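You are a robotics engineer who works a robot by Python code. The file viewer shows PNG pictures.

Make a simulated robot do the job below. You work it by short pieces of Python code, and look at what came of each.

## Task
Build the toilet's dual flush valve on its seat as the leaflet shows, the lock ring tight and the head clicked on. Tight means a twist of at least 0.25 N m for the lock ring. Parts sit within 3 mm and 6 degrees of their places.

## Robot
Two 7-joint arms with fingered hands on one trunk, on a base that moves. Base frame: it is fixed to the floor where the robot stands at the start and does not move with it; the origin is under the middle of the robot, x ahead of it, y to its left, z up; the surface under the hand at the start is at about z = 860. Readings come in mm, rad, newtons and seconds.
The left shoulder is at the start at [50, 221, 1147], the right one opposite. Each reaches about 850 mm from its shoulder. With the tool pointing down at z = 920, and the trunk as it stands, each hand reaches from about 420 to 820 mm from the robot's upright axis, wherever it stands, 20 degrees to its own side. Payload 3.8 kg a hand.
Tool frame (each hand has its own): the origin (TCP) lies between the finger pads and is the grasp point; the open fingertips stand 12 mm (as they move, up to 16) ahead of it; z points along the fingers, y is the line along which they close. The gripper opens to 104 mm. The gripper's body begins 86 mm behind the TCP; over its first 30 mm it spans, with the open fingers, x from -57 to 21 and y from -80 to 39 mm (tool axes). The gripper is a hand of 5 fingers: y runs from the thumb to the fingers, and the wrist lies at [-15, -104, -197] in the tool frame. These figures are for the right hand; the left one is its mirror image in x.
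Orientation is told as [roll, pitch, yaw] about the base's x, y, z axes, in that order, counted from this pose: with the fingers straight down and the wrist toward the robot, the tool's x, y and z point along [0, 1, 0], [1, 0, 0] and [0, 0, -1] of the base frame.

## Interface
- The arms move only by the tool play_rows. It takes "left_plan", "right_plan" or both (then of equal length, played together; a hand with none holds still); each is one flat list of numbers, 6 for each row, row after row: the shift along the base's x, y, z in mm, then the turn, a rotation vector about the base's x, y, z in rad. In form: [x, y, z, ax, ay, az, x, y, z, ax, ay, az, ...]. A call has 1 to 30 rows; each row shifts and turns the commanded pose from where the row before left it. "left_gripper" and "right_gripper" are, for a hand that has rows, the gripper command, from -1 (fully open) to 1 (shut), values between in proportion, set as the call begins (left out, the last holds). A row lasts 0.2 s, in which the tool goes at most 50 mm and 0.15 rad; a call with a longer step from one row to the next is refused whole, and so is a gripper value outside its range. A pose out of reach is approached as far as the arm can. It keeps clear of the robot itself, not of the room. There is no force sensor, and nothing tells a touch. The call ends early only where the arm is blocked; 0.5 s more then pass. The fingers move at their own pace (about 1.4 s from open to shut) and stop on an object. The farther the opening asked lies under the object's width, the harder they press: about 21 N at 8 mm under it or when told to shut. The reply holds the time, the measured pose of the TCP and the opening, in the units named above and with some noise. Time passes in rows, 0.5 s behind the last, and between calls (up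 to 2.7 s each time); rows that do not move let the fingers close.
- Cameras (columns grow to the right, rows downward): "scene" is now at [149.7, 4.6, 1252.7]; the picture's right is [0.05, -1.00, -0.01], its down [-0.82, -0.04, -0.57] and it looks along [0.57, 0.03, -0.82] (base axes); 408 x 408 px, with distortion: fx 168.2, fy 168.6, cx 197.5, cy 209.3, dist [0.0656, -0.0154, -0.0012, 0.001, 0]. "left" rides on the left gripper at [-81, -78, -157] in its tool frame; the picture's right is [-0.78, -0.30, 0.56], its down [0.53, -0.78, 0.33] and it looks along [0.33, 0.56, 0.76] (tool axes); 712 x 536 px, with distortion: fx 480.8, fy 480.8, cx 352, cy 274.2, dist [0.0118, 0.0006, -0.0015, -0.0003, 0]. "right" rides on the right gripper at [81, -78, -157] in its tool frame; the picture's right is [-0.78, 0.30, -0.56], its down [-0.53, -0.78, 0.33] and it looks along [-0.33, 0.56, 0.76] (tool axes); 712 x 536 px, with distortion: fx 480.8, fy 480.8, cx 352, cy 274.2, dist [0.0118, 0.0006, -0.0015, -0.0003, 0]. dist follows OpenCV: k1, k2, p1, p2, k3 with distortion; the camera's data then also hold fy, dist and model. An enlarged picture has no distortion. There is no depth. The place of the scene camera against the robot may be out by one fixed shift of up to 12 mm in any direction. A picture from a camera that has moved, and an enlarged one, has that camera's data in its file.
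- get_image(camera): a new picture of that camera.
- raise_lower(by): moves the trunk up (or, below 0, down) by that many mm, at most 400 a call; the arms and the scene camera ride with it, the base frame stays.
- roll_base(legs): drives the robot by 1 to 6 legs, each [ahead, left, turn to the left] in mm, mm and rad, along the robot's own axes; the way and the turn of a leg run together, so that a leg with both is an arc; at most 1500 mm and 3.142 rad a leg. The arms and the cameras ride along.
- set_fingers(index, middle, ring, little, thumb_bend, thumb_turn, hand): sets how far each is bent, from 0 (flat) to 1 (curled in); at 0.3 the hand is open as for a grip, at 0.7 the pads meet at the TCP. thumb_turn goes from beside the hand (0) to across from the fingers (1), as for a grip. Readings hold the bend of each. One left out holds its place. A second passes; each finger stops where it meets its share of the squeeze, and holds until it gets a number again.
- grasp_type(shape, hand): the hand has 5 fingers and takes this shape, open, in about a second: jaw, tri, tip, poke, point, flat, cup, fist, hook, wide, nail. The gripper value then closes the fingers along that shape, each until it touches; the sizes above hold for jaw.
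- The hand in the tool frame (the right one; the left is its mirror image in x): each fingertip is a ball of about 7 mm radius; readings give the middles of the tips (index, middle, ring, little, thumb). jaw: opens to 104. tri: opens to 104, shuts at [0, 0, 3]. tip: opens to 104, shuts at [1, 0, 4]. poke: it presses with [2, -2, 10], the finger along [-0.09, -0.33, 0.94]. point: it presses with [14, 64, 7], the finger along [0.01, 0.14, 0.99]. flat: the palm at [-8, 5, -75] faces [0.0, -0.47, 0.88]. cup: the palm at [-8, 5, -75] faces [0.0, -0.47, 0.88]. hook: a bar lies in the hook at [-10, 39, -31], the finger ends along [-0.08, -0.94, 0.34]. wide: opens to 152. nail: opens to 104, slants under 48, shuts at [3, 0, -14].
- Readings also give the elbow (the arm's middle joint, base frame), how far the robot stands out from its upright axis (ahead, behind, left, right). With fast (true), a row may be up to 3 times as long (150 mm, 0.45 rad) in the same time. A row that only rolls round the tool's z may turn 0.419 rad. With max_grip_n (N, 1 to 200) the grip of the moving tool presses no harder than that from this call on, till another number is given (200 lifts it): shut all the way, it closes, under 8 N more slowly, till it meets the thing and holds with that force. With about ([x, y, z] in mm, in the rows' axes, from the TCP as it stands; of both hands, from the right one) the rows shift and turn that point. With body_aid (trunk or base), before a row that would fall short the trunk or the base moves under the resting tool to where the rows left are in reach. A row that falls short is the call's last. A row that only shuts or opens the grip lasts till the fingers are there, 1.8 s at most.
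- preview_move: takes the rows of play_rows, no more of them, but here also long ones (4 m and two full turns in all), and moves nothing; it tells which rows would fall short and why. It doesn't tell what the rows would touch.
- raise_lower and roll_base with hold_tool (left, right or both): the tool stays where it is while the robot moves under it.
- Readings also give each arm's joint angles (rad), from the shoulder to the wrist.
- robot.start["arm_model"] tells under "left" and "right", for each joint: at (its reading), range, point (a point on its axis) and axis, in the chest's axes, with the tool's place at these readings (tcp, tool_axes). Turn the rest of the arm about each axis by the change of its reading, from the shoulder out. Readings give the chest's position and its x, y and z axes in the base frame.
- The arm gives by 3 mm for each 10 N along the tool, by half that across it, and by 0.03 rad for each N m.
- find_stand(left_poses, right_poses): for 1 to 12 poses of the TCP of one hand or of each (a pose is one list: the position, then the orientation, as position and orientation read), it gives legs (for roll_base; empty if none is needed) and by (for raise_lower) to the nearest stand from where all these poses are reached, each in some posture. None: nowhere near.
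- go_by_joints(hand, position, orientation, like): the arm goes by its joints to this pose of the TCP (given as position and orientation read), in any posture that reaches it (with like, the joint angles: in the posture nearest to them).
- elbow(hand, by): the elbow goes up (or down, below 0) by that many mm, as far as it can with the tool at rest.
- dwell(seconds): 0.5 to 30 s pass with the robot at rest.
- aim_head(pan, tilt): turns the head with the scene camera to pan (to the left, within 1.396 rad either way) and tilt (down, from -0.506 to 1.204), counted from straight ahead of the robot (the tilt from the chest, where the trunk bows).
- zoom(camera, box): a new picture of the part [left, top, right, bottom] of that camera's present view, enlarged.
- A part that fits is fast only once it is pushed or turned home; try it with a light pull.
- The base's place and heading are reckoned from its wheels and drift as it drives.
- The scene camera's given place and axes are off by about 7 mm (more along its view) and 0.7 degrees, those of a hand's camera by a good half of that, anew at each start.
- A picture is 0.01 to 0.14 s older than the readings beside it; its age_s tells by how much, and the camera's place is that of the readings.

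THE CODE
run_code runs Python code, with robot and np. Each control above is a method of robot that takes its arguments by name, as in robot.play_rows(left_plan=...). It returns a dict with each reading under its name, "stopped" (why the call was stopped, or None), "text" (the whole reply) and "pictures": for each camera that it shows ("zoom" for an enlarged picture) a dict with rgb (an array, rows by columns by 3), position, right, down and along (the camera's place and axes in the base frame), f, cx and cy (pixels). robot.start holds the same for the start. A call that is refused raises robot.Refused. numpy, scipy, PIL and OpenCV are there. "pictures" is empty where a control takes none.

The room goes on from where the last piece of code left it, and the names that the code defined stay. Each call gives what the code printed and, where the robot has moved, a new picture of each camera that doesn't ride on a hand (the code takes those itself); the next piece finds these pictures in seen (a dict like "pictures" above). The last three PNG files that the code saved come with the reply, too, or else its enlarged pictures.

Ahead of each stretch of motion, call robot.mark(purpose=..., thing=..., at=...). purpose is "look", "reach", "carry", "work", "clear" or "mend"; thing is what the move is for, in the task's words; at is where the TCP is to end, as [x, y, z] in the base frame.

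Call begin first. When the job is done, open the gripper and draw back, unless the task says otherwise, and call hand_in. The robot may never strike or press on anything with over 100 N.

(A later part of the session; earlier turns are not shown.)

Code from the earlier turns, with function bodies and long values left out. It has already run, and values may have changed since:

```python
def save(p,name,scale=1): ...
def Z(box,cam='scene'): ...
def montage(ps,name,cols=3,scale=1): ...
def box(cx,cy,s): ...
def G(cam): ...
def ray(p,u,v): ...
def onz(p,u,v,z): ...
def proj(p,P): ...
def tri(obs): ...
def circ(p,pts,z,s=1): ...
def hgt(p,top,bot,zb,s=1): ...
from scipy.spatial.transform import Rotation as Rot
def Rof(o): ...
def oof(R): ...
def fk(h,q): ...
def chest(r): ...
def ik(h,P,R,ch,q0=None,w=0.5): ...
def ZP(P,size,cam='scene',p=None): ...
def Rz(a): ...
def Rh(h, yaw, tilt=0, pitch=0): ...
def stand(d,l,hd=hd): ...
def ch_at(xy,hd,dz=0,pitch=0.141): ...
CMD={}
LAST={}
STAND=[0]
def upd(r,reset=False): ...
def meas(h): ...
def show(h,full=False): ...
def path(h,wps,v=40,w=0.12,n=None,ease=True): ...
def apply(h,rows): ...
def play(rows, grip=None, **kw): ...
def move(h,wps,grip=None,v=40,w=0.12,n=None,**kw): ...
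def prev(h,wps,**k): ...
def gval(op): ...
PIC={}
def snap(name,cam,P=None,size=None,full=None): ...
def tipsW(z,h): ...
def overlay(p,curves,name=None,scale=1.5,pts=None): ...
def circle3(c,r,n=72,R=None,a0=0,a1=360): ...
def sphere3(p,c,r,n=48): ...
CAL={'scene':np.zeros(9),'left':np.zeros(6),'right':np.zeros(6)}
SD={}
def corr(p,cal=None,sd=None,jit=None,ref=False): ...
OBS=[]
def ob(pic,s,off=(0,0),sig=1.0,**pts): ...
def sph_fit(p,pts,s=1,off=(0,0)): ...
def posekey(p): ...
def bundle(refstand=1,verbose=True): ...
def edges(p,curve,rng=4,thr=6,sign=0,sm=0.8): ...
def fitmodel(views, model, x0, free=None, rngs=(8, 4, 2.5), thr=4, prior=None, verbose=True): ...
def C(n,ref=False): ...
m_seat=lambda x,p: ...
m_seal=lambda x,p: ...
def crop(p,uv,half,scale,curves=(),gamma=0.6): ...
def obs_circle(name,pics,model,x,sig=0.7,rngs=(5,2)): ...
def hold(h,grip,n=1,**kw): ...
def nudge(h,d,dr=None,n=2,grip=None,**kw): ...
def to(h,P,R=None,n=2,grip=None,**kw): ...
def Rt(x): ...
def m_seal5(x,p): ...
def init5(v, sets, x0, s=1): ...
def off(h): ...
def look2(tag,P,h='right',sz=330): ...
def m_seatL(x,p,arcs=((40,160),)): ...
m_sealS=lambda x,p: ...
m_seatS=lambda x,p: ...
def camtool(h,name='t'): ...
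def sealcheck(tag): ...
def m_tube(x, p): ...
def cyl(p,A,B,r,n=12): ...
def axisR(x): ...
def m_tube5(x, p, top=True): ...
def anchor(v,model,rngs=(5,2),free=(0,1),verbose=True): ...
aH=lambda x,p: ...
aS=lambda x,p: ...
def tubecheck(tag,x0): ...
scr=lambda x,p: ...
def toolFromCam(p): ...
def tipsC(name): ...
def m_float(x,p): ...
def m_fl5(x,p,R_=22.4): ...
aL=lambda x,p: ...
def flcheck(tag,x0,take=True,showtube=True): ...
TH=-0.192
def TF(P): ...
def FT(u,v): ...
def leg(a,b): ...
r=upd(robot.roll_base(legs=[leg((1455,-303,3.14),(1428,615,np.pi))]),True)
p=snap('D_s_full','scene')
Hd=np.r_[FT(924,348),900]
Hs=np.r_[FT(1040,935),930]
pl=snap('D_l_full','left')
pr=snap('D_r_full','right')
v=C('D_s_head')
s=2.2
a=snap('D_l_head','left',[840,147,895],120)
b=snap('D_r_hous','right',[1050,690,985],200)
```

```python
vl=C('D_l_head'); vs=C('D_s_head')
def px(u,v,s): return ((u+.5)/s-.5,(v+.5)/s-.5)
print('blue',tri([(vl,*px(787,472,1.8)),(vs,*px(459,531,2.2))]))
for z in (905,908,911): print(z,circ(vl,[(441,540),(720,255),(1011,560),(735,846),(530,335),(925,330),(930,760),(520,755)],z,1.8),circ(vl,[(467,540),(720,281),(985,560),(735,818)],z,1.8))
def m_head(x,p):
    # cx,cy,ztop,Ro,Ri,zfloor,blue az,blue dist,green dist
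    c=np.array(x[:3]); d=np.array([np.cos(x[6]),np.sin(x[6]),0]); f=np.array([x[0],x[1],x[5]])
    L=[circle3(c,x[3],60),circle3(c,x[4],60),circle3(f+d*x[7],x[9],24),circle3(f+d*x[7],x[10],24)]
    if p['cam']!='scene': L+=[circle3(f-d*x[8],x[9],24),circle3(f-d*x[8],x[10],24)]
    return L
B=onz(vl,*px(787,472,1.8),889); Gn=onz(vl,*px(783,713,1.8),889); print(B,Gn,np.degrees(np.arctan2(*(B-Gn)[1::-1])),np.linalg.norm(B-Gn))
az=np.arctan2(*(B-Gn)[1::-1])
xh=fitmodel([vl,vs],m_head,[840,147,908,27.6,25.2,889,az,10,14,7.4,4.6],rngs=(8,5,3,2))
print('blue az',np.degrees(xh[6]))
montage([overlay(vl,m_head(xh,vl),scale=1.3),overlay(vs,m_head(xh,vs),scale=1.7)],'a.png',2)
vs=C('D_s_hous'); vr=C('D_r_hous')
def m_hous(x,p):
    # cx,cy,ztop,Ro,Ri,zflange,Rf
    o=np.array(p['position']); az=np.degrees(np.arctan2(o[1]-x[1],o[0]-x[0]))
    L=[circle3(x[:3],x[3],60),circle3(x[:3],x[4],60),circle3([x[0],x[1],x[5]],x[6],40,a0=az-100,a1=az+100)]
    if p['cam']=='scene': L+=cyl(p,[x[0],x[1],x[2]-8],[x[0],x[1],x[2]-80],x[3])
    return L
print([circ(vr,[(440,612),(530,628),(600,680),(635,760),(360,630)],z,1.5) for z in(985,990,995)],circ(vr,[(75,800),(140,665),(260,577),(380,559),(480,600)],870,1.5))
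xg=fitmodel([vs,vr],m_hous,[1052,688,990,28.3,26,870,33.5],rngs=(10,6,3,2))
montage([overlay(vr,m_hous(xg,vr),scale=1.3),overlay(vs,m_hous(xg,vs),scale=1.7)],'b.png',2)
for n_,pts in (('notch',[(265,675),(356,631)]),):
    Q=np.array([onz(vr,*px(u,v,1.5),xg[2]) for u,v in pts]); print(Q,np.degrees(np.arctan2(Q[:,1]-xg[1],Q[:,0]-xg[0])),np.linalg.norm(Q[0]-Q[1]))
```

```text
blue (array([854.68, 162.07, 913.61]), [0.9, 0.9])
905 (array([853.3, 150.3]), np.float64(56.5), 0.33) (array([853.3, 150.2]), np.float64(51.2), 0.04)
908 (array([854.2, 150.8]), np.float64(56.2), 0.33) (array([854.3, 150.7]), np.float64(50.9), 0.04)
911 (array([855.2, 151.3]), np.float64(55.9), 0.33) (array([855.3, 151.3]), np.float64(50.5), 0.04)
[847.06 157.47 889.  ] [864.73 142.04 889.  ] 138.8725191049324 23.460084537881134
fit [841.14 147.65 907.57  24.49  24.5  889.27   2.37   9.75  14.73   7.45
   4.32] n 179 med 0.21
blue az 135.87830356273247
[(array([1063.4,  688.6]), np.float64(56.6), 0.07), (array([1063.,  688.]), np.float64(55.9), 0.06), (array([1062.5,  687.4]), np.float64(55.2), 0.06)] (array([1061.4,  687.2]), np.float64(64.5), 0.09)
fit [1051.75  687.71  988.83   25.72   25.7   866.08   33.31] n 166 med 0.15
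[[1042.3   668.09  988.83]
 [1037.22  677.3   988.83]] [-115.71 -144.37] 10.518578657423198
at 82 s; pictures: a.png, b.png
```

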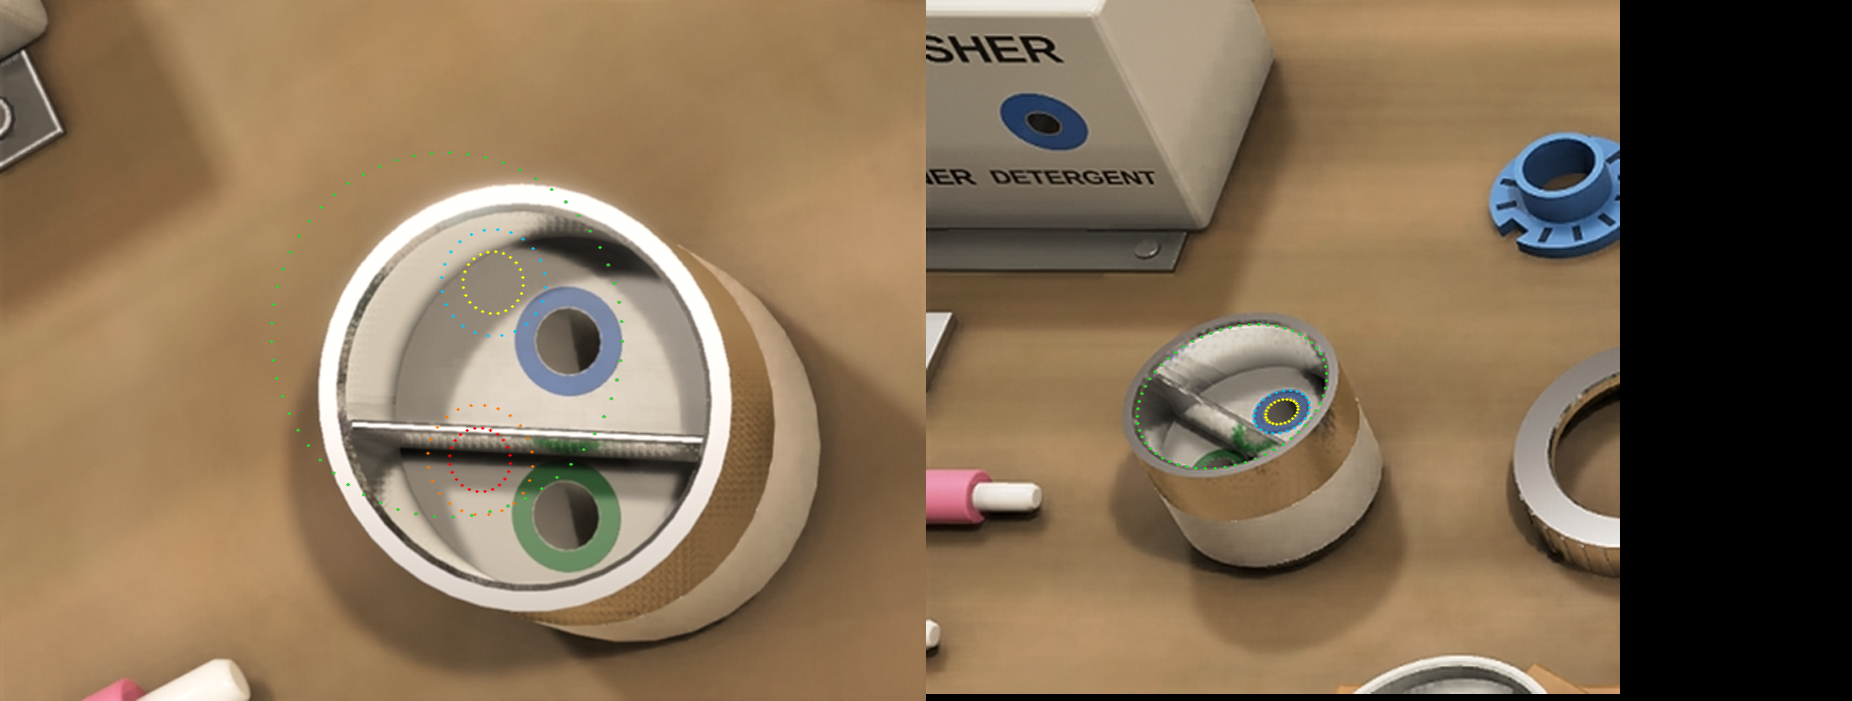

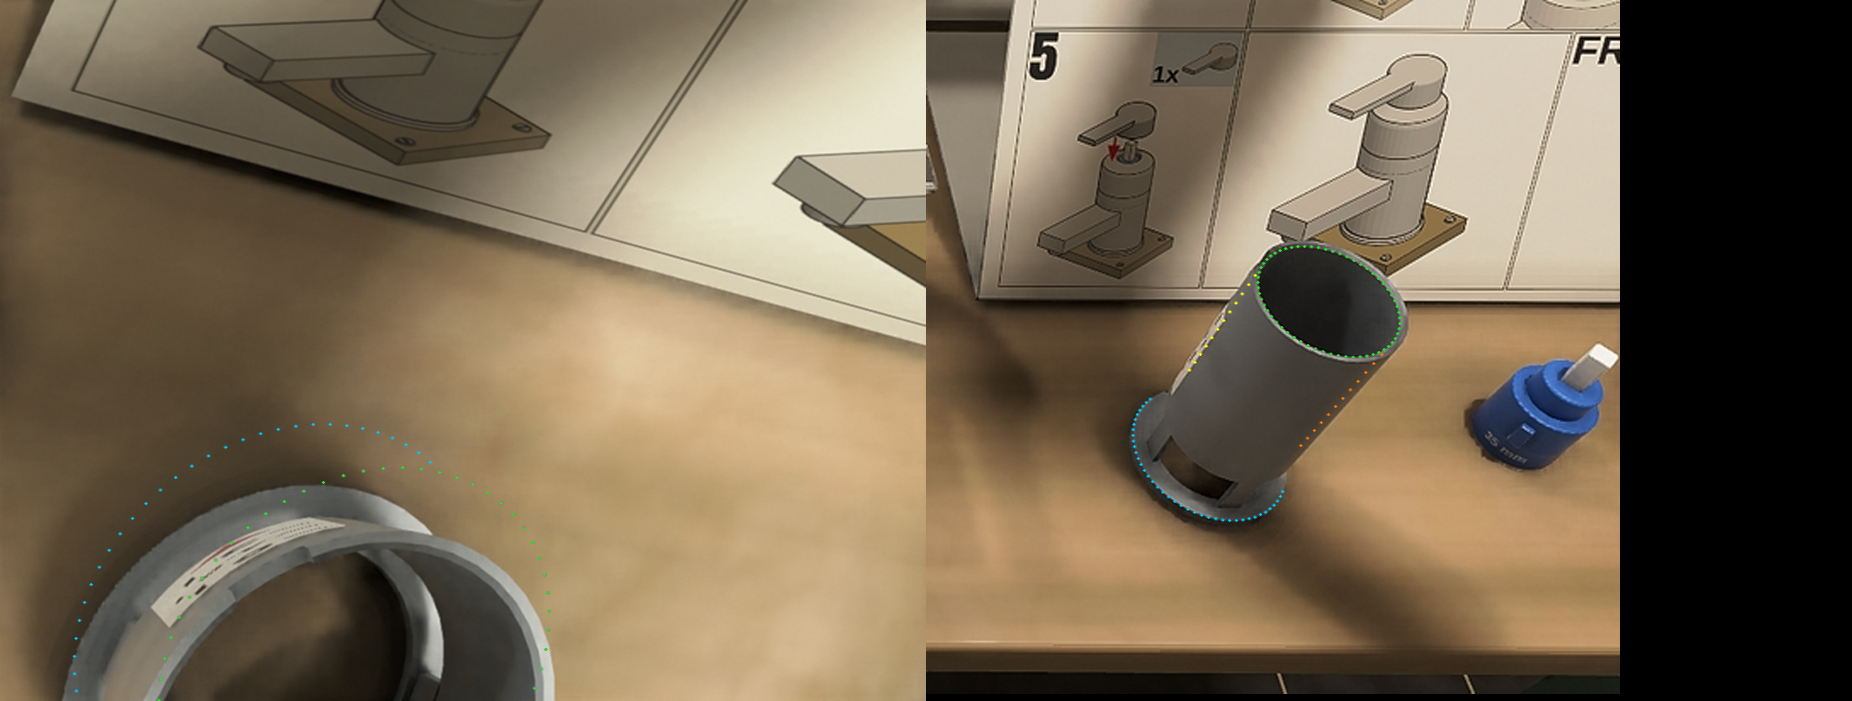

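```python
def corr(p,cal=None,sd=None,jit=None,ref=False):
    cal=cal or CAL; c=cal[p['cam']]
    M=np.array([p['right'],p['down'],p['along']],float).T
    U,_,V=np.linalg.svd(M); M=U@V
    o=np.array(p['position'],float)+M@c[:3]; M=M@Rot.from_rotvec(c[3:6]/1000).as_matrix()
    if p['cam']=='scene': o=o+c[6:9]
    if jit is not None: o=o+jit[:3]; M=Rot.from_rotvec(jit[3:]/1000).as_matrix()@M
    if ref:
        s=(sd or SD).get(p['stand'])
        if s is not None:
            b=np.array([p['base'][0],p['base'][1],0]); Q=Rz(s[2]/1000); o=Q@(o-b)+b+[s[0],s[1],0]; M=Q@M
    q=dict(p); q['position']=o; q['right'],q['down'],q['along']=M.T
    return q
ob('D_l_head',1.8,sig=2,hBlue=(787,472)); ob('D_s_head',2.2,hBlue=(459,531))
ob('D_r_hous',1.5,sig=2,lfc=(86,104),lfd=(683,268)); ob('D_s_hous',2.4,lfc=(103,404),lfd=(388,406))
X=bundle()
SEAT_A=X['seat'].copy()
vl=C('D_l_head'); vs=C('D_s_head')
x0=[854,150.6,908,28.1,25.4,889,np.radians(138.9),10,13.5,7.4,4.5]
xh=fitmodel([vl],m_head,x0,free=[0,1,3,4,5,6,7,8,9,10],rngs=(6,3,2)); print('blue az',np.degrees(xh[6]))
montage([overlay(vl,m_head(xh,vl),scale=1.3),overlay(vs,m_head(xh,vs),scale=1.7)],'a.png',2)
vs=C('D_s_hous'); vr=C('D_r_hous')
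xg=np.array([1063,689,989,28,25.7,866,33])
montage([overlay(vr,m_hous(xg,vr),scale=1.3),overlay(vs,m_hous(xg,vs),scale=1.7)],'b.png',2)
```

```text
scene [  3.06  -8.84   8.5    5.03  -4.75 -10.46   4.99   1.33  -6.81] +- [0.9 2.2 2.1 2.  1.5 1.1 0.7 0.5 3. ]
left [-2.26  0.39 -7.11  2.63  0.21  0.7 ] +- [0.8 0.7 1.2 2.8 3.1 2.5]
right [-2.42 -2.63 -1.9   0.   -1.44 -4.05] +- [0.5 0.6 0.8 2.3 1.9 1.3]
{0: array([ 0.09, -0.74,  0.97]), 4: array([ 0., -0.,  0.]), 1: array([0., 0., 0.])}
Bl [ 525.11 -278.1   908.17] +- [1.  0.7 1.3]
Gr [ 532.3  -238.61  908.06] +- [0.9 0.7 1. ]
K1 [ 569.91 -140.57  864.71] +- [1.  0.7 1. ]
K2 [ 532.37 -133.7   864.73] +- [0.9 0.6 1. ]
K3 [ 499.54 -306.74  864.72] +- [1.  0.8 1. ]
K4 [ 537.26 -314.53  864.72] +- [1.1 0.8 1. ]
P1 [ 393.84 -114.29  880.08] +- [0.7 0.5 1. ]
P2 [ 374.96 -214.71  880.08] +- [0.7 0.6 1. ]
P3 [ 274.53 -195.48  880.08] +- [0.6 0.5 1. ]
P4 [293.63 -95.18 880.09] +- [0.5 0.4 1. ]
T [ 543.44 -179.45 1017.73] +- [0.8 0.6 0.9]
bSdot [331.04 118.62 879.69] +- [0.9 0.6 1.7]
float0 [440.55 426.01 894.72] +- [1.1 1.2 2. ]
hBlue [849.01 158.46 894.97] +- [40.5 45.4  3.5]
lfc [960.04 630.76 871.14] +- [42.  43.5  2.6]
lfd [979.97 729.35 870.56] +- [43.3 43.2  2.8]
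seal0 [296.21  -3.34 873.56] +- [0.5 0.4 0.9]
seat [ 334.07 -154.85  901.3 ] +- [0.7 0.5 1.2]
rms 0.5451711765358603
  big ('A_r_full', 'T') [2.52 0.83]
  big ('0_r_full', 'Gr') [2.13 0.69]
  big ('0_r_full', 'Bl') [1.87 0.07]
fit [854.27 150.75 908.    28.03  25.42 887.82   2.43  10.07  13.48   7.5
   4.44] n 204 med 0.1
blue az 139.1746818003803
at 82 s; pictures: a.png, b.png
```

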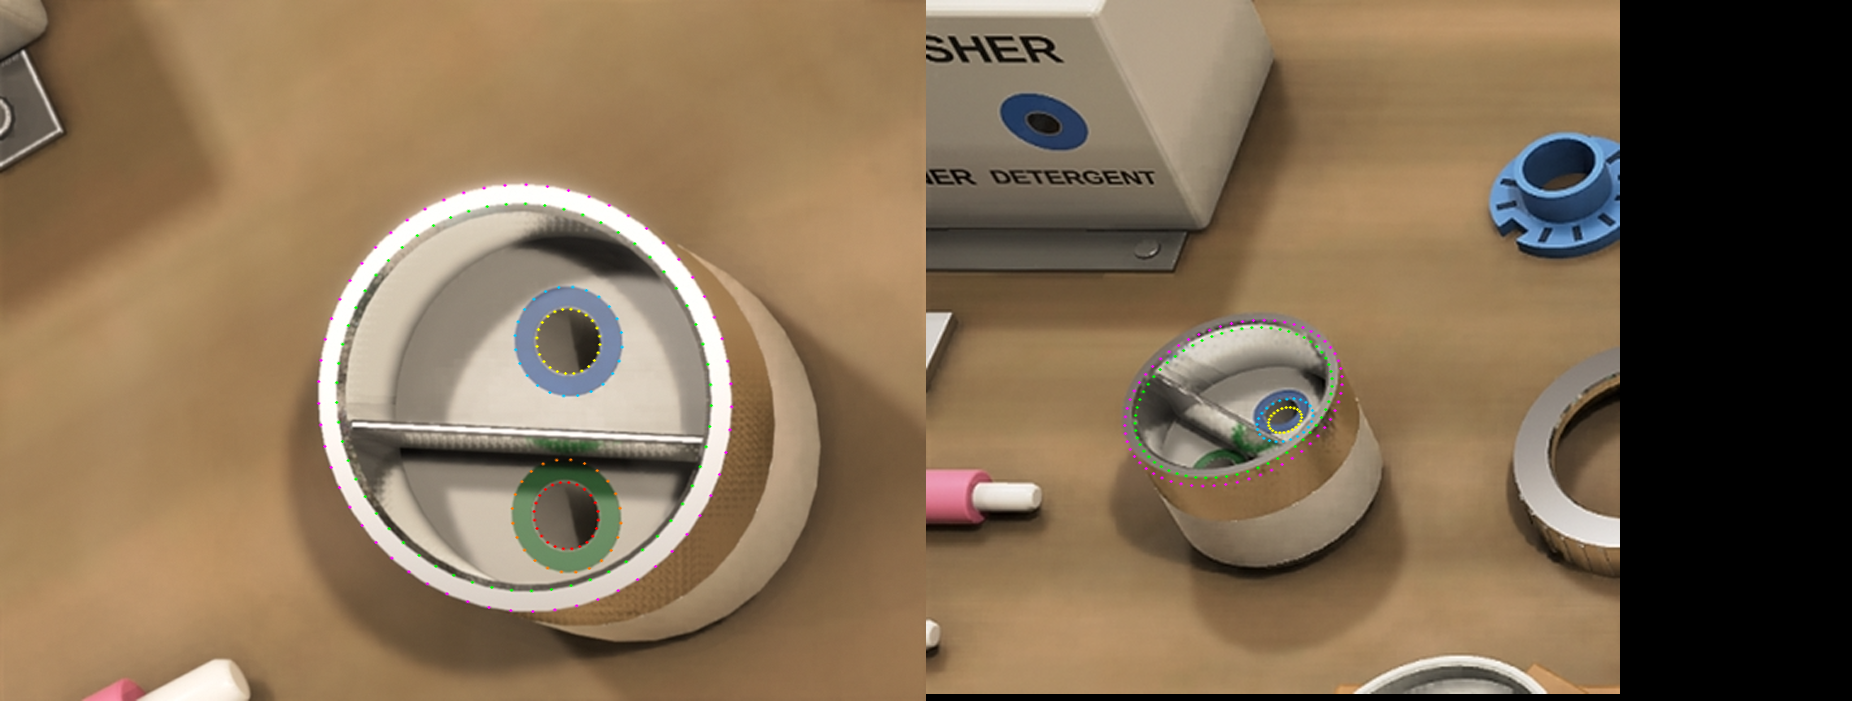

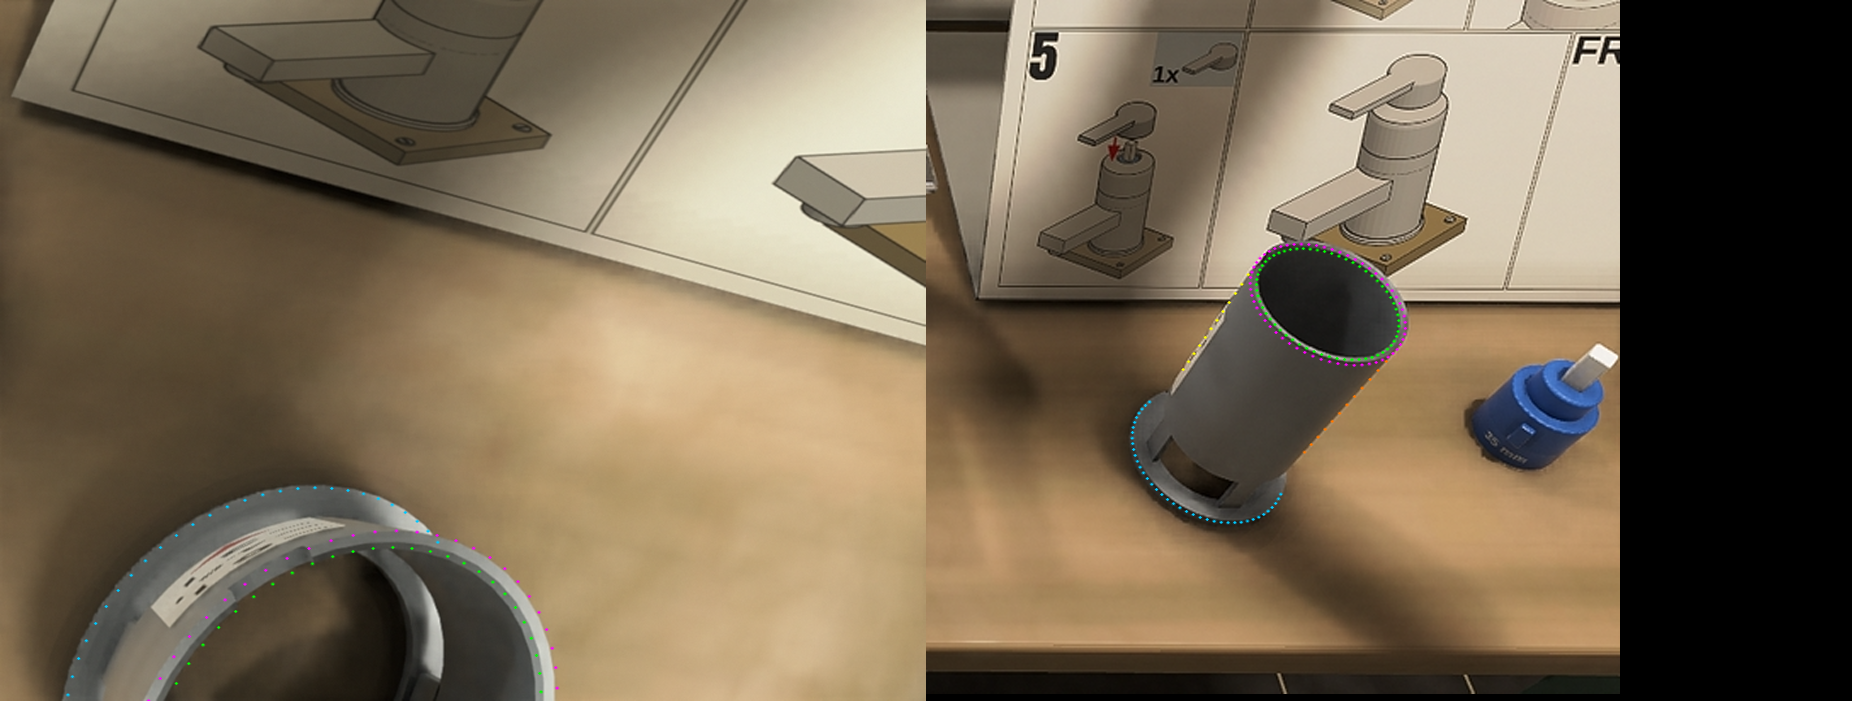

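```python
vl=C('D_l_head'); vs=C('D_s_head')
xh=fitmodel([vl,vs],m_head,[856,151.4,913,27.8,25.2,893,2.43,10,13.4,7.45,4.4],rngs=(4,2.5,2)); print('blue az',np.degrees(xh[6]))
print('table under head', [(z,circ(vs,[(345,705),(430,732),(520,708),(580,645),(591,600)],z,2.2)) for z in (870,874)])
vs2=C('D_s_hous'); vr=C('D_r_hous')
xg=fitmodel([vs2,vr],m_hous,[1063.5,688.5,991,27.9,25.7,869,33],rngs=(3,2,1.5))
Q=np.array([onz(vr,*px(u,v,1.5),xg[2]) for u,v in [(265,675),(356,631)]]); NAZ=np.arctan2(*(Q.mean(0)-xg[:3])[1::-1]); print('notch az',np.degrees(NAZ),np.linalg.norm(Q[0]-Q[1]))
montage([overlay(vl,m_head(xh,vl),scale=1),overlay(vs,m_head(xh,vs),scale=1.3),overlay(vr,m_hous(xg,vr),scale=1),overlay(vs2,m_hous(xg,vs2),scale=1.3)],'a.png',2)
HD=LAST['robot x, y, heading'][2]
def RF(P,c): return np.r_[Rz(-HD)[:2,:2]@(np.array(P)[:2]-np.array(c)[:2]),P[2]].round(0)
vf=C('D_s_full'); vlf=C('D_l_full')
print('box corner',[RF(q,xh) for q in hgt(vf,(283,473),(300,517),862,2.5)],'knob',RF(tri([(vf,250/2.5,443/2.5),(vlf,328,318)])[0],xh))
print('shower head',RF(tri([(vf,345/2.5,612/2.5),(vlf,636,465)])[0],xh),'ring',RF(tri([(vf,384/2.5,550/2.5),(vlf,583,342)])[0],xh))
print('tap',[RF(q,xg) for q in hgt(vf,(593,487),(572,560),872,2.5)],'leaflet',RF(onz(vf,630/2.5,567/2.5,862),xg),RF(onz(vf,915/2.5,570/2.5,862),xg))
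YG_R=HD-np.radians(55); YG_L=HD-np.radians(110)
wr=[([1050,700,1100],Rh('right',YG_R+0.15)),([xg[0],xg[1],1025],Rh('right',YG_R)),([xg[0],xg[1],977],None)]
wl=[([875,155,1030],Rh('left',YG_L+0.3)),([xh[0],xh[1],945],Rh('left',YG_L)),([xh[0],xh[1],905],None)]
prev('right',wr); prev('left',wl)
```

```text
fit [856.07 151.72 913.61  27.71  25.13 893.7    2.43   9.96  13.34   7.42
   4.38] n 345 med 0.11
blue az 139.18118331376604
table under head [(870, (array([854.9, 151.6]), np.float64(55.3), 0.26)), (874, (array([858.1, 153. ]), np.float64(54.9), 0.26))]
fit [1063.14  688.14  991.63   28.11   25.57  869.46   33.2 ] n 207 med 0.3
notch az -146.68062767655775 10.445340026754213
box corner [array([ 95.,  59., 862.]), array([100.,  52., 959.])] knob [145. 114. 978.]
shower head [-109.  -80.  908.] ring [  11. -102.  882.]
tap [array([ 95., 171., 872.]), array([  94.,  168., 1032.])] leaflet [ 91.  80. 862.] [  94. -339.  862.]
every row is in reach
right fingertips at the last pose, as now bent (base frame): [[1042.0, 715.0, 972.0], [1059.0, 721.0, 972.0], [1088.0, 692.0, 1032.0], [1099.0, 696.0, 1038.0], [1075.0, 659.0, 973.0]]
every row is in reach
left fingertips at the last pose, as now bent (base frame): [[884.0, 179.0, 902.0], [869.0, 189.0, 902.0], [831.0, 158.0, 961.0], [821.0, 163.0, 968.0], [835.0, 117.0, 903.0]]
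at 82 s; pictures: scene, a.png
```

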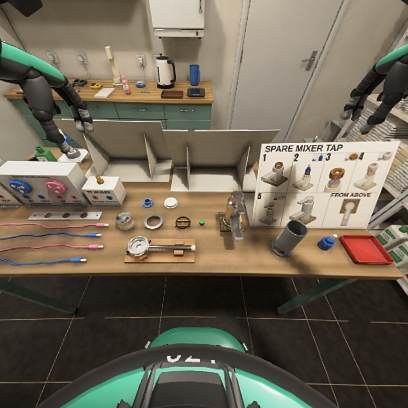

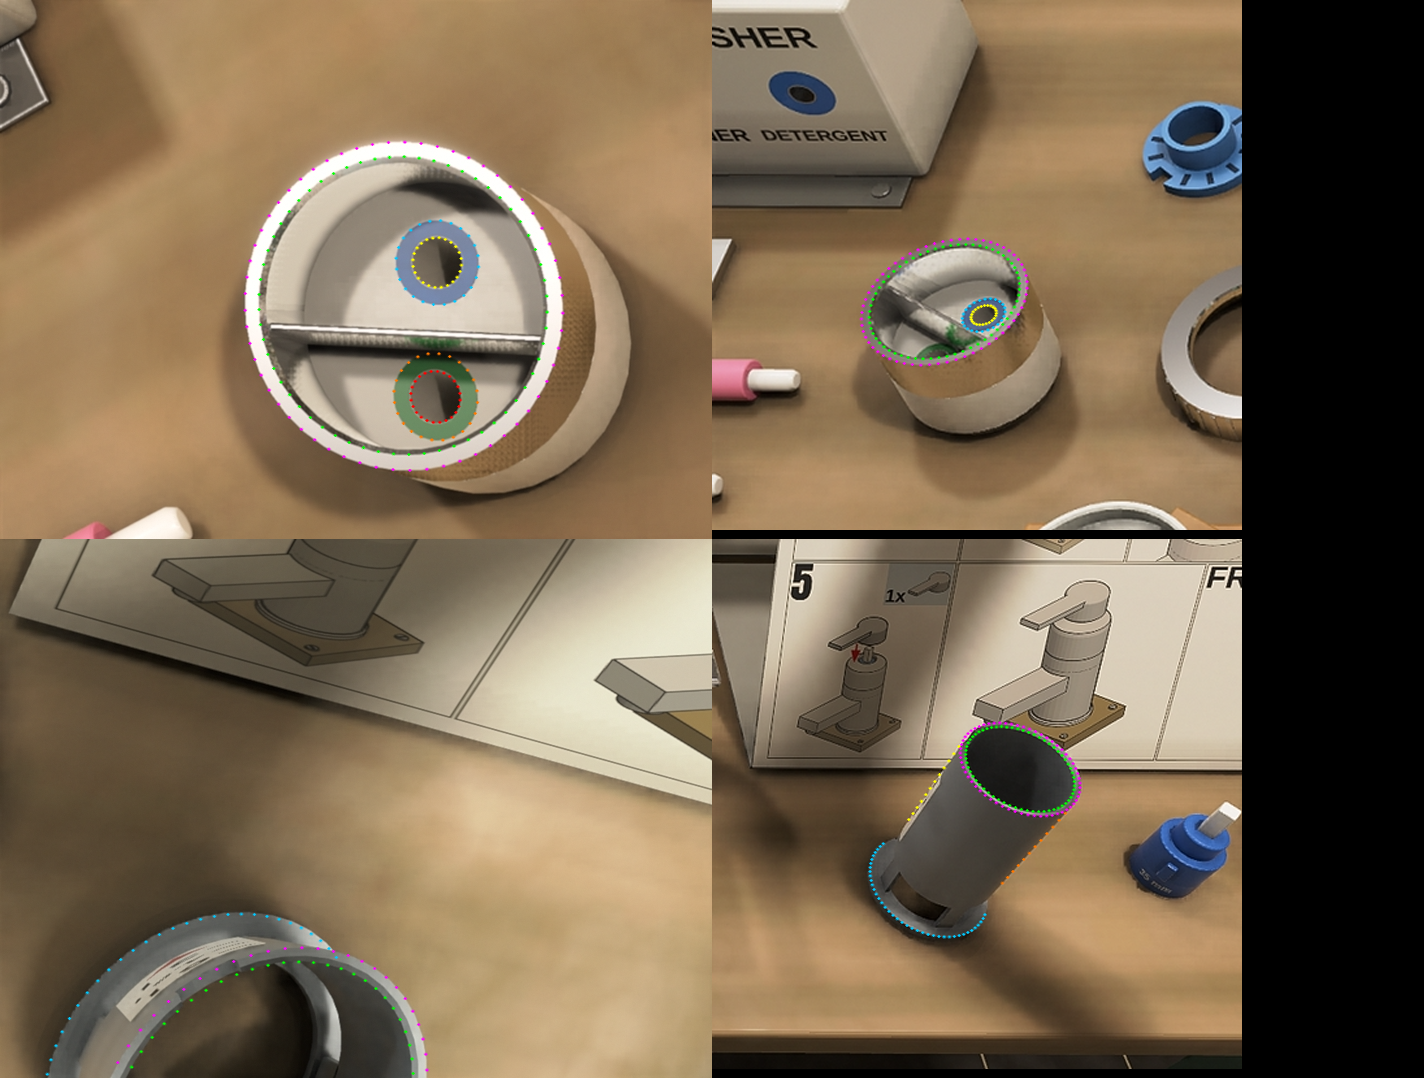

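```python
robot.mark(purpose='reach',thing='the housing (right hand) and the head (left hand)',at=[1063,688,976])
rl=path('left',wl[:2]); rr=path('right',wr[:2],n=len(rl)); print(len(rl))
play({'left':rl,'right':rr},{'left':gval(78),'right':gval(80)}); show('left',True); show('right',True)
vl=corr(snap('D_l2_head','left',xh[:3]-[0,0,15],300)); vr=corr(snap('D_r2_hous','right',xg[:3]-[0,0,45],420))
montage([overlay(vl,m_head(xh,vl),scale=1.3),overlay(vr,m_hous(xg,vr),scale=1.3)],'a.png',2)
```

```text
18
TEXT: ["left joints allow a turn about the tool's z of: [1.396, -3.316]", "right joints allow a turn about the tool's z of: [1.047, -4.712]"]
left t 85.8 pos [855.8 151.6 947. ] ori [0.0, 0.003, 1.003] open 79.0 | meas-cmd [-0.27 -0.12  2.  ] [-3.  2. -9.]
  tips [[-9.5, 45.4, 3.9], [9.6, 46.2, 3.8], [25.2, -7.1, -55.5], [35.4, -7.7, -61.5], [0.1, -46.5, 3.5]] bend [0.4, 0.4, 0.95, 0.96, 0.39, 0.99] 
  q [0.874, 0.682, -0.738, 1.066, 1.585, -1.691, -1.735] elbow [1104.0, -17.4, 1166.6] chest [1414.7, 310.7, 1303.6] [-0.9778, 0.2086, -0.0196] base [1385.3, 315.8, 2.932]
right t 85.8 pos [1063.5  688.6 1026.1] ori [0.004, 0.0, 1.97] open 76.7 | meas-cmd [0.36 0.46 1.1 ] [-2.  4. -2.]
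  tips [[9.1, 47.5, 4.0], [-9.1, 47.1, 3.7], [-25.2, -7.3, -56.3], [-36.6, -8.4, -62.0], [0.1, -47.9, 2.7]] bend [0.4, 0.39, 0.95, 0.96, 0.41, 0.99] 
  q [0.674, 1.134, -0.859, 2.267, 0.581, -1.871, 1.813] elbow [1375.6, 808.2, 1198.4] chest [1414.7, 310.7, 1303.6] [-0.9778, 0.2086, -0.0196] base [1385.3, 315.8, 2.932]
at 86 s; pictures: scene, a.png
```

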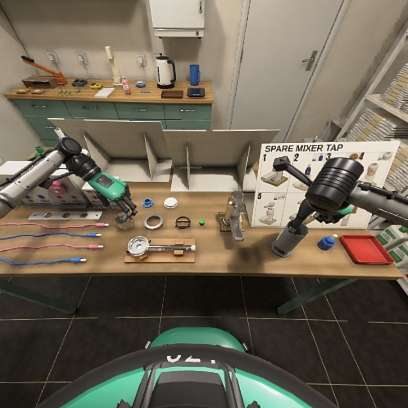

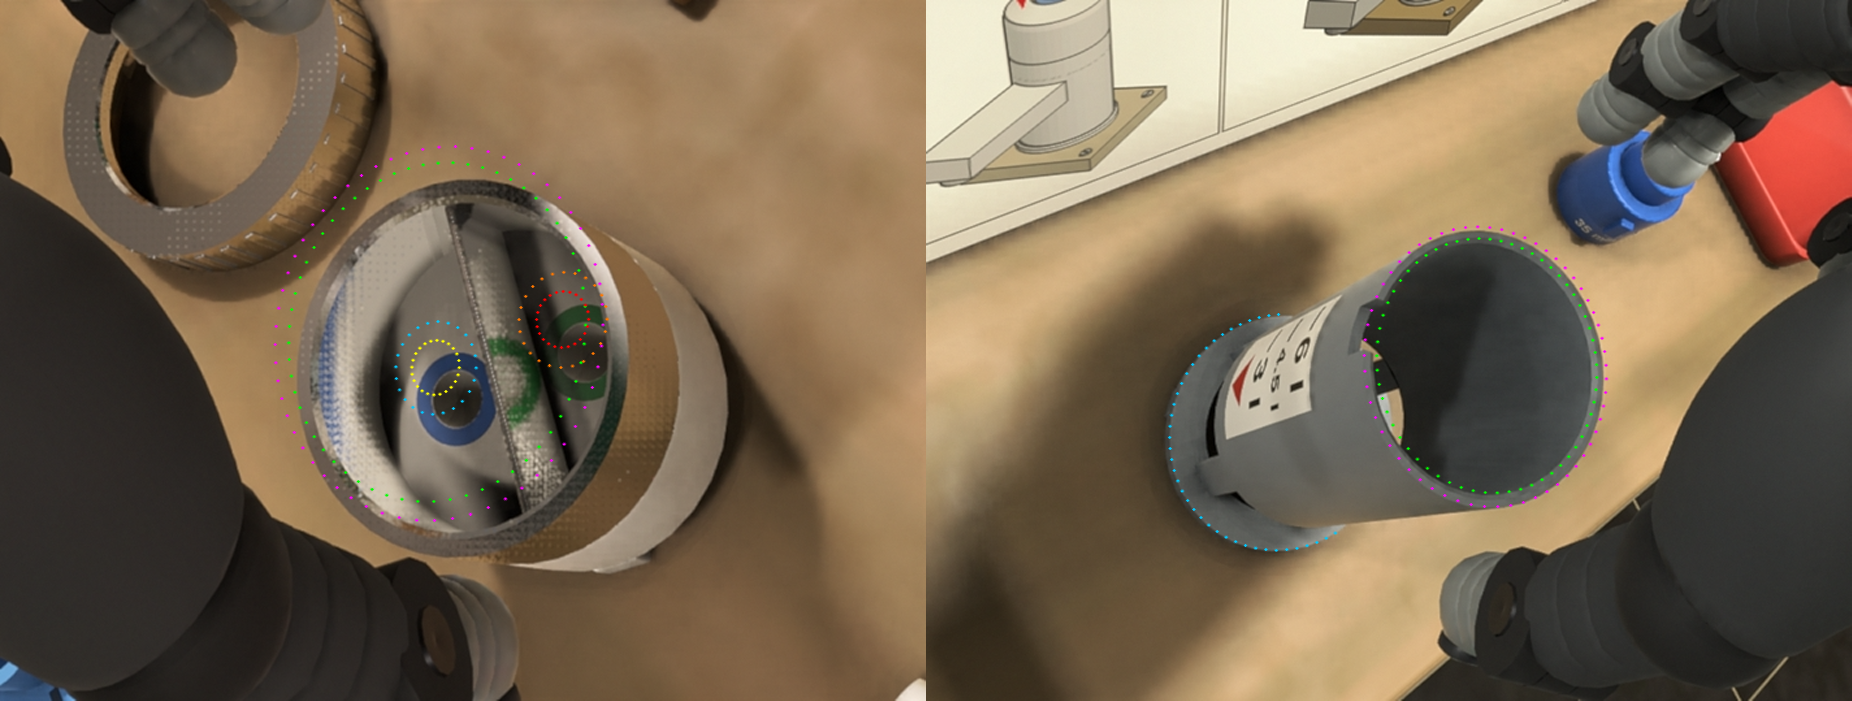

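```python
print(camtool('left','D_l2_head'),camtool('right','D_r2_hous'))
ob('D_l2_head',1.3,sig=1.5,hBlue=(456,397))
d=onz(vl,*px(456,397,1.3),xh[5])-(np.r_[xh[:2],xh[5]]+10*np.array([np.cos(xh[6]),np.sin(xh[6]),0])); print(d)
x1=xh.copy(); x1[:2]+=d[:2]
def m_head2(x,p):
    y=np.array(x); y[5]=y[2]-19.9; return m_head(y,p)[:4]
x1=fitmodel([vl],m_head2,x1,free=[0,1,2,6],rngs=(6,3,2))
for n,xx in (('D_l2_head',x1),('D_l_head',xh),('D_s_head',xh)):
    vv=C(n); xx=fitmodel([vv],m_head2,xx,free=[0,1,2,6],rngs=(3,2),verbose=False); u=proj(vv,xx[:3])[0]; OBS.append((n,'head0',u[0],u[1],1.5 if 'l' in n[:3] else 0.7))
xg2=fitmodel([vr],m_hous,xg,free=[0,1,2,5],rngs=(5,3,2))
for n,xx in (('D_r2_hous',xg2),('D_s_hous',xg)):
    vv=C(n); xx=fitmodel([vv],m_hous,xx,free=[0,1],rngs=(3,2),verbose=False); u=proj(vv,xx[:3])[0]; OBS.append((n,'hous0',u[0],u[1],1.0))
X=bundle()
vl=C('D_l2_head'); x1=fitmodel([vl],m_head2,np.r_[X['head0'],x1[3:]],free=[0,1,2,6],rngs=(10,6,3,2))
P,R=toolFromCam(PIC['D_l2_head']); print('head in tool',R.T@(x1[:3]-P),x1[:3]-P)
vr=C('D_r2_hous'); xg2=fitmodel([vr],m_hous,xg2,free=[0,1,2,5],rngs=(5,3,2))
P,R=toolFromCam(PIC['D_r2_hous']); print('housing in tool',R.T@(xg2[:3]-P),xg2[:3]-P)
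montage([overlay(vl,m_head2(x1,vl)+[sphere3(vl,t,7) for t in tipsC('D_l2_head')[[0,1,4]]],scale=1.3),overlay(vr,m_hous(xg2,vr),scale=1.3)],'a.png',2)
```

```text
[ -81.82  -78.16 -156.67] [  81.42  -77.81 -156.18]
[-1.96 -5.97  0.  ]
fit [853.43 146.96 910.8   27.71  25.13 893.7    2.42   9.96  13.34   7.42
   4.38] n 158 med 0.31
fit [1063.61  688.36  988.9    28.11   25.57  867.35   33.2 ] n 141 med 0.25
scene [  2.96  -8.51   9.07   4.04  -5.04 -11.21   5.64   0.99  -6.56] +- [0.9 2.  1.9 1.9 1.5 1.  0.6 0.4 2.7]
left [-1.47  0.26 -7.05  2.14 -3.79  0.35] +- [0.7 0.7 1.2 2.3 2.7 2.5]
right [-2.27 -2.62 -1.31  0.37 -2.35 -4.52] +- [0.5 0.6 0.8 2.2 1.8 1.2]
{0: array([ 0.11, -0.47,  0.89]), 4: array([-0.  , -0.01,  0.01]), 1: array([0., 0., 0.])}
Bl [ 525.49 -277.91  907.56] +- [0.9 0.7 1.3]
Gr [ 532.66 -238.4   907.53] +- [0.8 0.6 0.9]
K1 [ 570.16 -140.32  864.24] +- [1.  0.6 1. ]
K2 [ 532.63 -133.47  864.27] +- [0.9 0.6 1. ]
K3 [ 499.9  -306.47  864.25] +- [1.  0.8 1. ]
K4 [ 537.58 -314.3   864.26] +- [1.  0.8 1. ]
P1 [ 394.01 -114.14  879.94] +- [0.7 0.5 0.9]
P2 [ 375.27 -214.46  879.94] +- [0.7 0.5 0.9]
P3 [ 274.93 -195.36  879.94] +- [0.5 0.5 0.9]
P4 [293.92 -95.13 879.95] +- [0.5 0.4 0.9]
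T [ 543.79 -179.27 1017.2 ] +- [0.7 0.5 0.8]
bSdot [332.03 119.15 877.74] +- [0.7 0.6 1.4]
float0 [441.17 426.83 893.32] +- [1.1 1.1 1.9]
hBlue [845.52 155.68 887.92] +- [40.5 45.5  1.2]
head0 [852.95 149.05 907.44] +- [40.6 45.3  1.1]
hous0 [1063.33  688.2   989.74] +- [42.7 42.   1.6]
lfc [959.8  630.9  868.53] +- [42.  43.5  2.3]
lfd [979.71 729.93 867.88] +- [43.3 43.2  2.5]
seal0 [296.45  -3.38 873.41] +- [0.5 0.4 0.9]
seat [ 334.38 -154.73  901.1 ] +- [0.6 0.5 1.1]
rms 0.5427684045753631
  big ('A_r_full', 'T') [2.46 0.82]
  big ('0_r_full', 'T') [-1.82 -0.26]
  big ('0_r_full', 'Gr') [2.08 0.65]
  big ('0_r_full', 'Bl') [1.82 0.04]
fit [853.45 147.06 910.93  27.71  25.13 893.7    2.42   9.96  13.34   7.42
   4.38] n 156 med 0.29
head in tool [ 0.28 -4.95 35.73] [ -2.93  -4.08 -35.72]
fit [1063.57  688.72  988.52   28.11   25.57  866.81   33.2 ] n 141 med 0.25
housing in tool [-0.5   0.26 36.58] [  0.24   0.34 -36.58]
at 86 s; pictures: a.png
```

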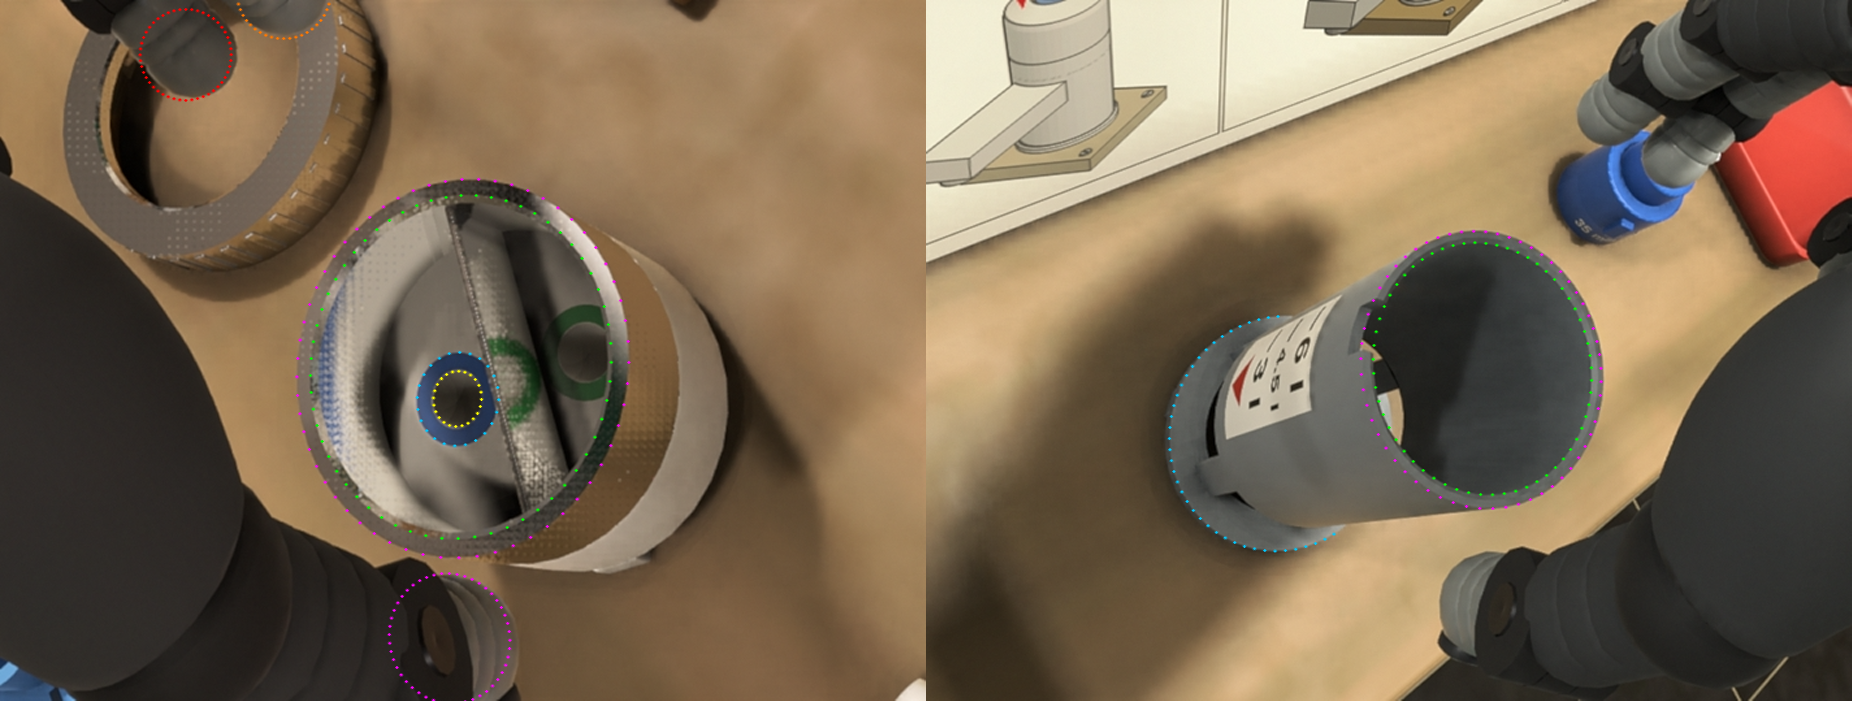

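```python
def rows_line(d,n,dr=None):
    sp=np.ones(n); 
    if n>=3: sp[0]=0.7; sp[-1]=0.5
    sp/=sp.sum(); return np.outer(sp,np.r_[np.array(d,float),np.zeros(3) if dr is None else dr])
play({'left':rows_line([-3.8,-2.8,-45],4),'right':rows_line([0.5,-0.4,-49],4)},{'left':gval(72),'right':gval(72)}); show('left'); show('right')
play({'left':np.zeros((1,6)),'right':np.zeros((1,6))},{'left':gval(40),'right':gval(40)},max_grip_n=18); show('left',True); show('right',True)
vl=corr(snap('D_l3_head','left',meas('left')[0],330)); vr=corr(snap('D_r3_hous','right',meas('right')[0]-[0,0,30],450))
montage([vl,vr],'a.png',2,1.3)
```

```text
TEXT: ["left joints allow a turn about the tool's z of: [1.222, -5.236]", "right joints allow a turn about the tool's z of: [1.047, -4.712]"]
left t 87.1 pos [853.9 147.6 901.6] ori [0.001, 0.004, 1.007] open 75.6 | meas-cmd [ 1.63 -1.32  1.6 ] [-3.  3. -5.]
right t 87.1 pos [1064.6  687.1  975.5] ori [0.004, 0.0, 1.97] open 72.1 | meas-cmd [ 0.96 -0.64 -0.5 ] [-2.  4. -2.]
TEXT: ["left joints allow a turn about the tool's z of: [1.222, -5.236]", "right joints allow a turn about the tool's z of: [1.047, -4.712]"]
left t 88.7 pos [854.  147.5 901.7] ori [0.001, 0.003, 1.006] open 45.8 | meas-cmd [ 1.73 -1.42  1.7 ] [-2.  2. -6.]
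  tips [[-9.7, 28.6, 4.4], [9.3, 29.4, 3.4], [25.3, -7.0, -61.0], [36.6, -7.3, -66.9], [-1.2, -35.7, 3.2]] bend [0.53, 0.53, 0.99, 1.0, 0.51, 1.0] 
  q [0.859, 0.625, -0.756, 0.925, 1.545, -1.637, -1.845] elbow [1103.7, -5.4, 1150.4] chest [1414.7, 310.7, 1303.6] [-0.9778, 0.2086, -0.0196] base [1385.3, 315.8, 2.932]
right t 88.7 pos [1064.5  687.1  975.3] ori [0.004, 0.0, 1.97] open 46.1 | meas-cmd [ 0.86 -0.64 -0.7 ] [-2.  4. -2.]
  tips [[8.3, 29.7, 4.6], [-9.2, 30.2, 4.1], [-24.7, -6.1, -62.0], [-35.7, -7.9, -67.0], [0.1, -33.1, 2.1]] bend [0.52, 0.52, 0.99, 1.0, 0.52, 1.0] 
  q [0.593, 1.112, -0.92, 2.208, 0.475, -1.777, 1.852] elbow [1375.8, 801.2, 1186.7] chest [1414.7, 310.7, 1303.6] [-0.9778, 0.2086, -0.0196] base [1385.3, 315.8, 2.932]
at 89 s; pictures: scene, a.png
```

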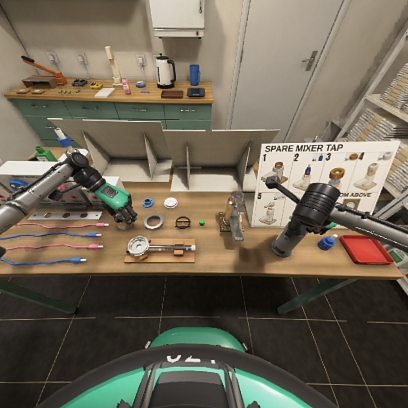

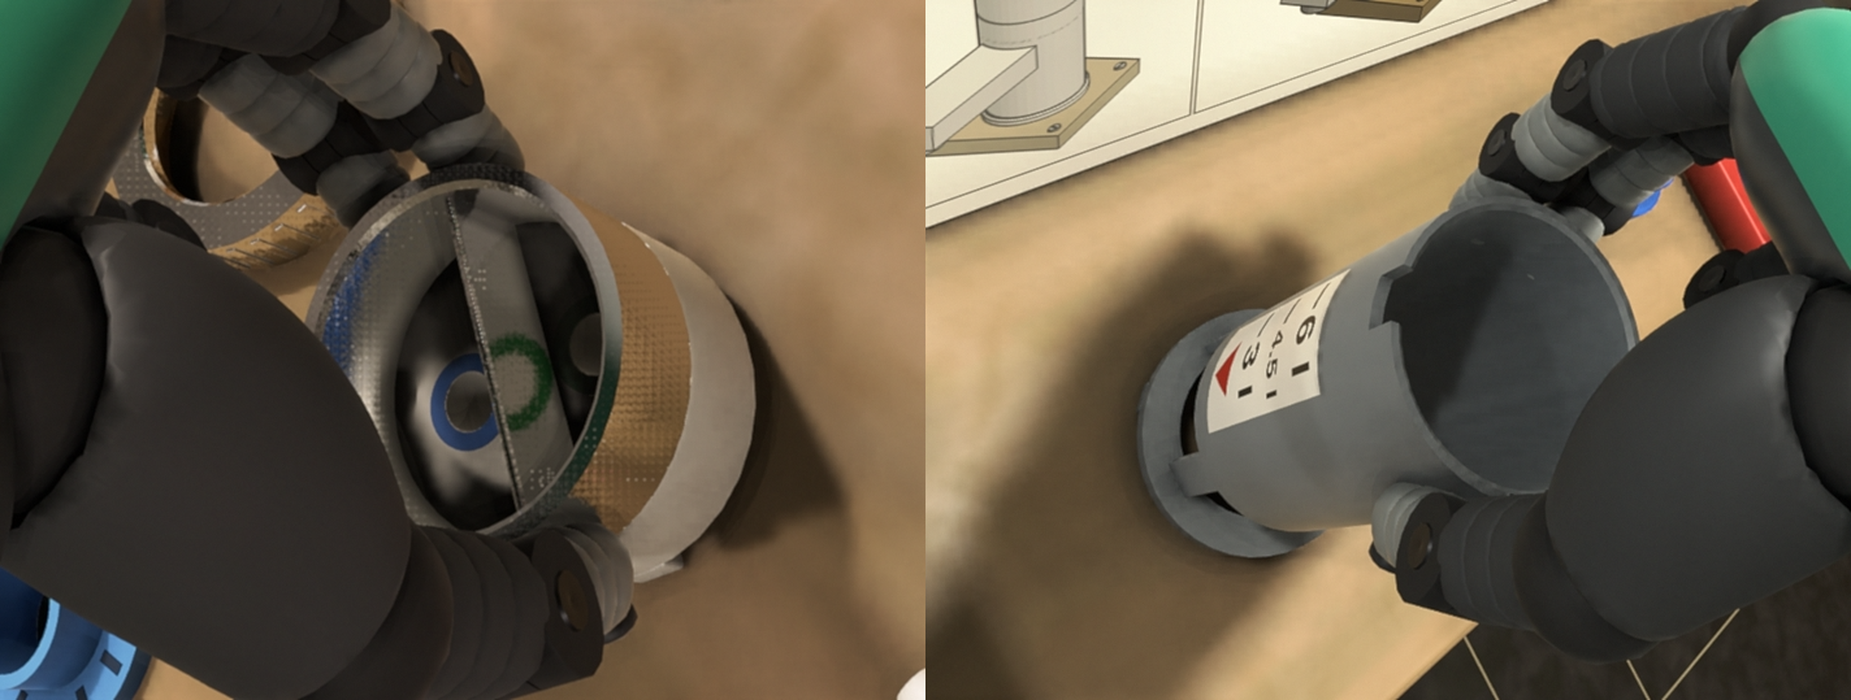

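```python
def RB(a,l,z):
    b=LAST['robot x, y, heading']; return np.r_[np.array(b[:2])+Rz(b[2])[:2,:2]@[a,l],z]
robot.mark(purpose='carry',thing='the housing (right hand) and the head (left hand)',at=[334,-155,1010])
Pl=CMD['left'][0]; Pr=CMD['right'][0]
wl=[(Pl+[0,0,45],None),(RB(460,265,1050),Rh('left',HD-1.25)),(RB(400,260,1150),Rh('left',HD+0.1))]
wr=[(Pr+[0,0,45],None),(RB(385,-290,1130),Rh('right',HD-0.3)),(RB(430,-230,1205),Rh('right',HD+1.39))]
prev('left',wl); prev('right',wr); print(len(path('left',wl)),len(path('right',wr)))
```

```text
every row is in reach
left fingertips at the last pose, as now bent (base frame): [[912.0, 156.0, 1147.0], [910.0, 138.0, 1147.0], [944.0, 118.0, 1212.0], [942.0, 107.0, 1218.0], [974.0, 141.0, 1148.0]]
every row is in reach
right fingertips at the last pose, as now bent (base frame): [[1009.0, 599.0, 1200.0], [992.0, 606.0, 1200.0], [991.0, 646.0, 1266.0], [981.0, 652.0, 1271.0], [1024.0, 661.0, 1201.0]]
20 23
at 89 s; pictures: scene
```

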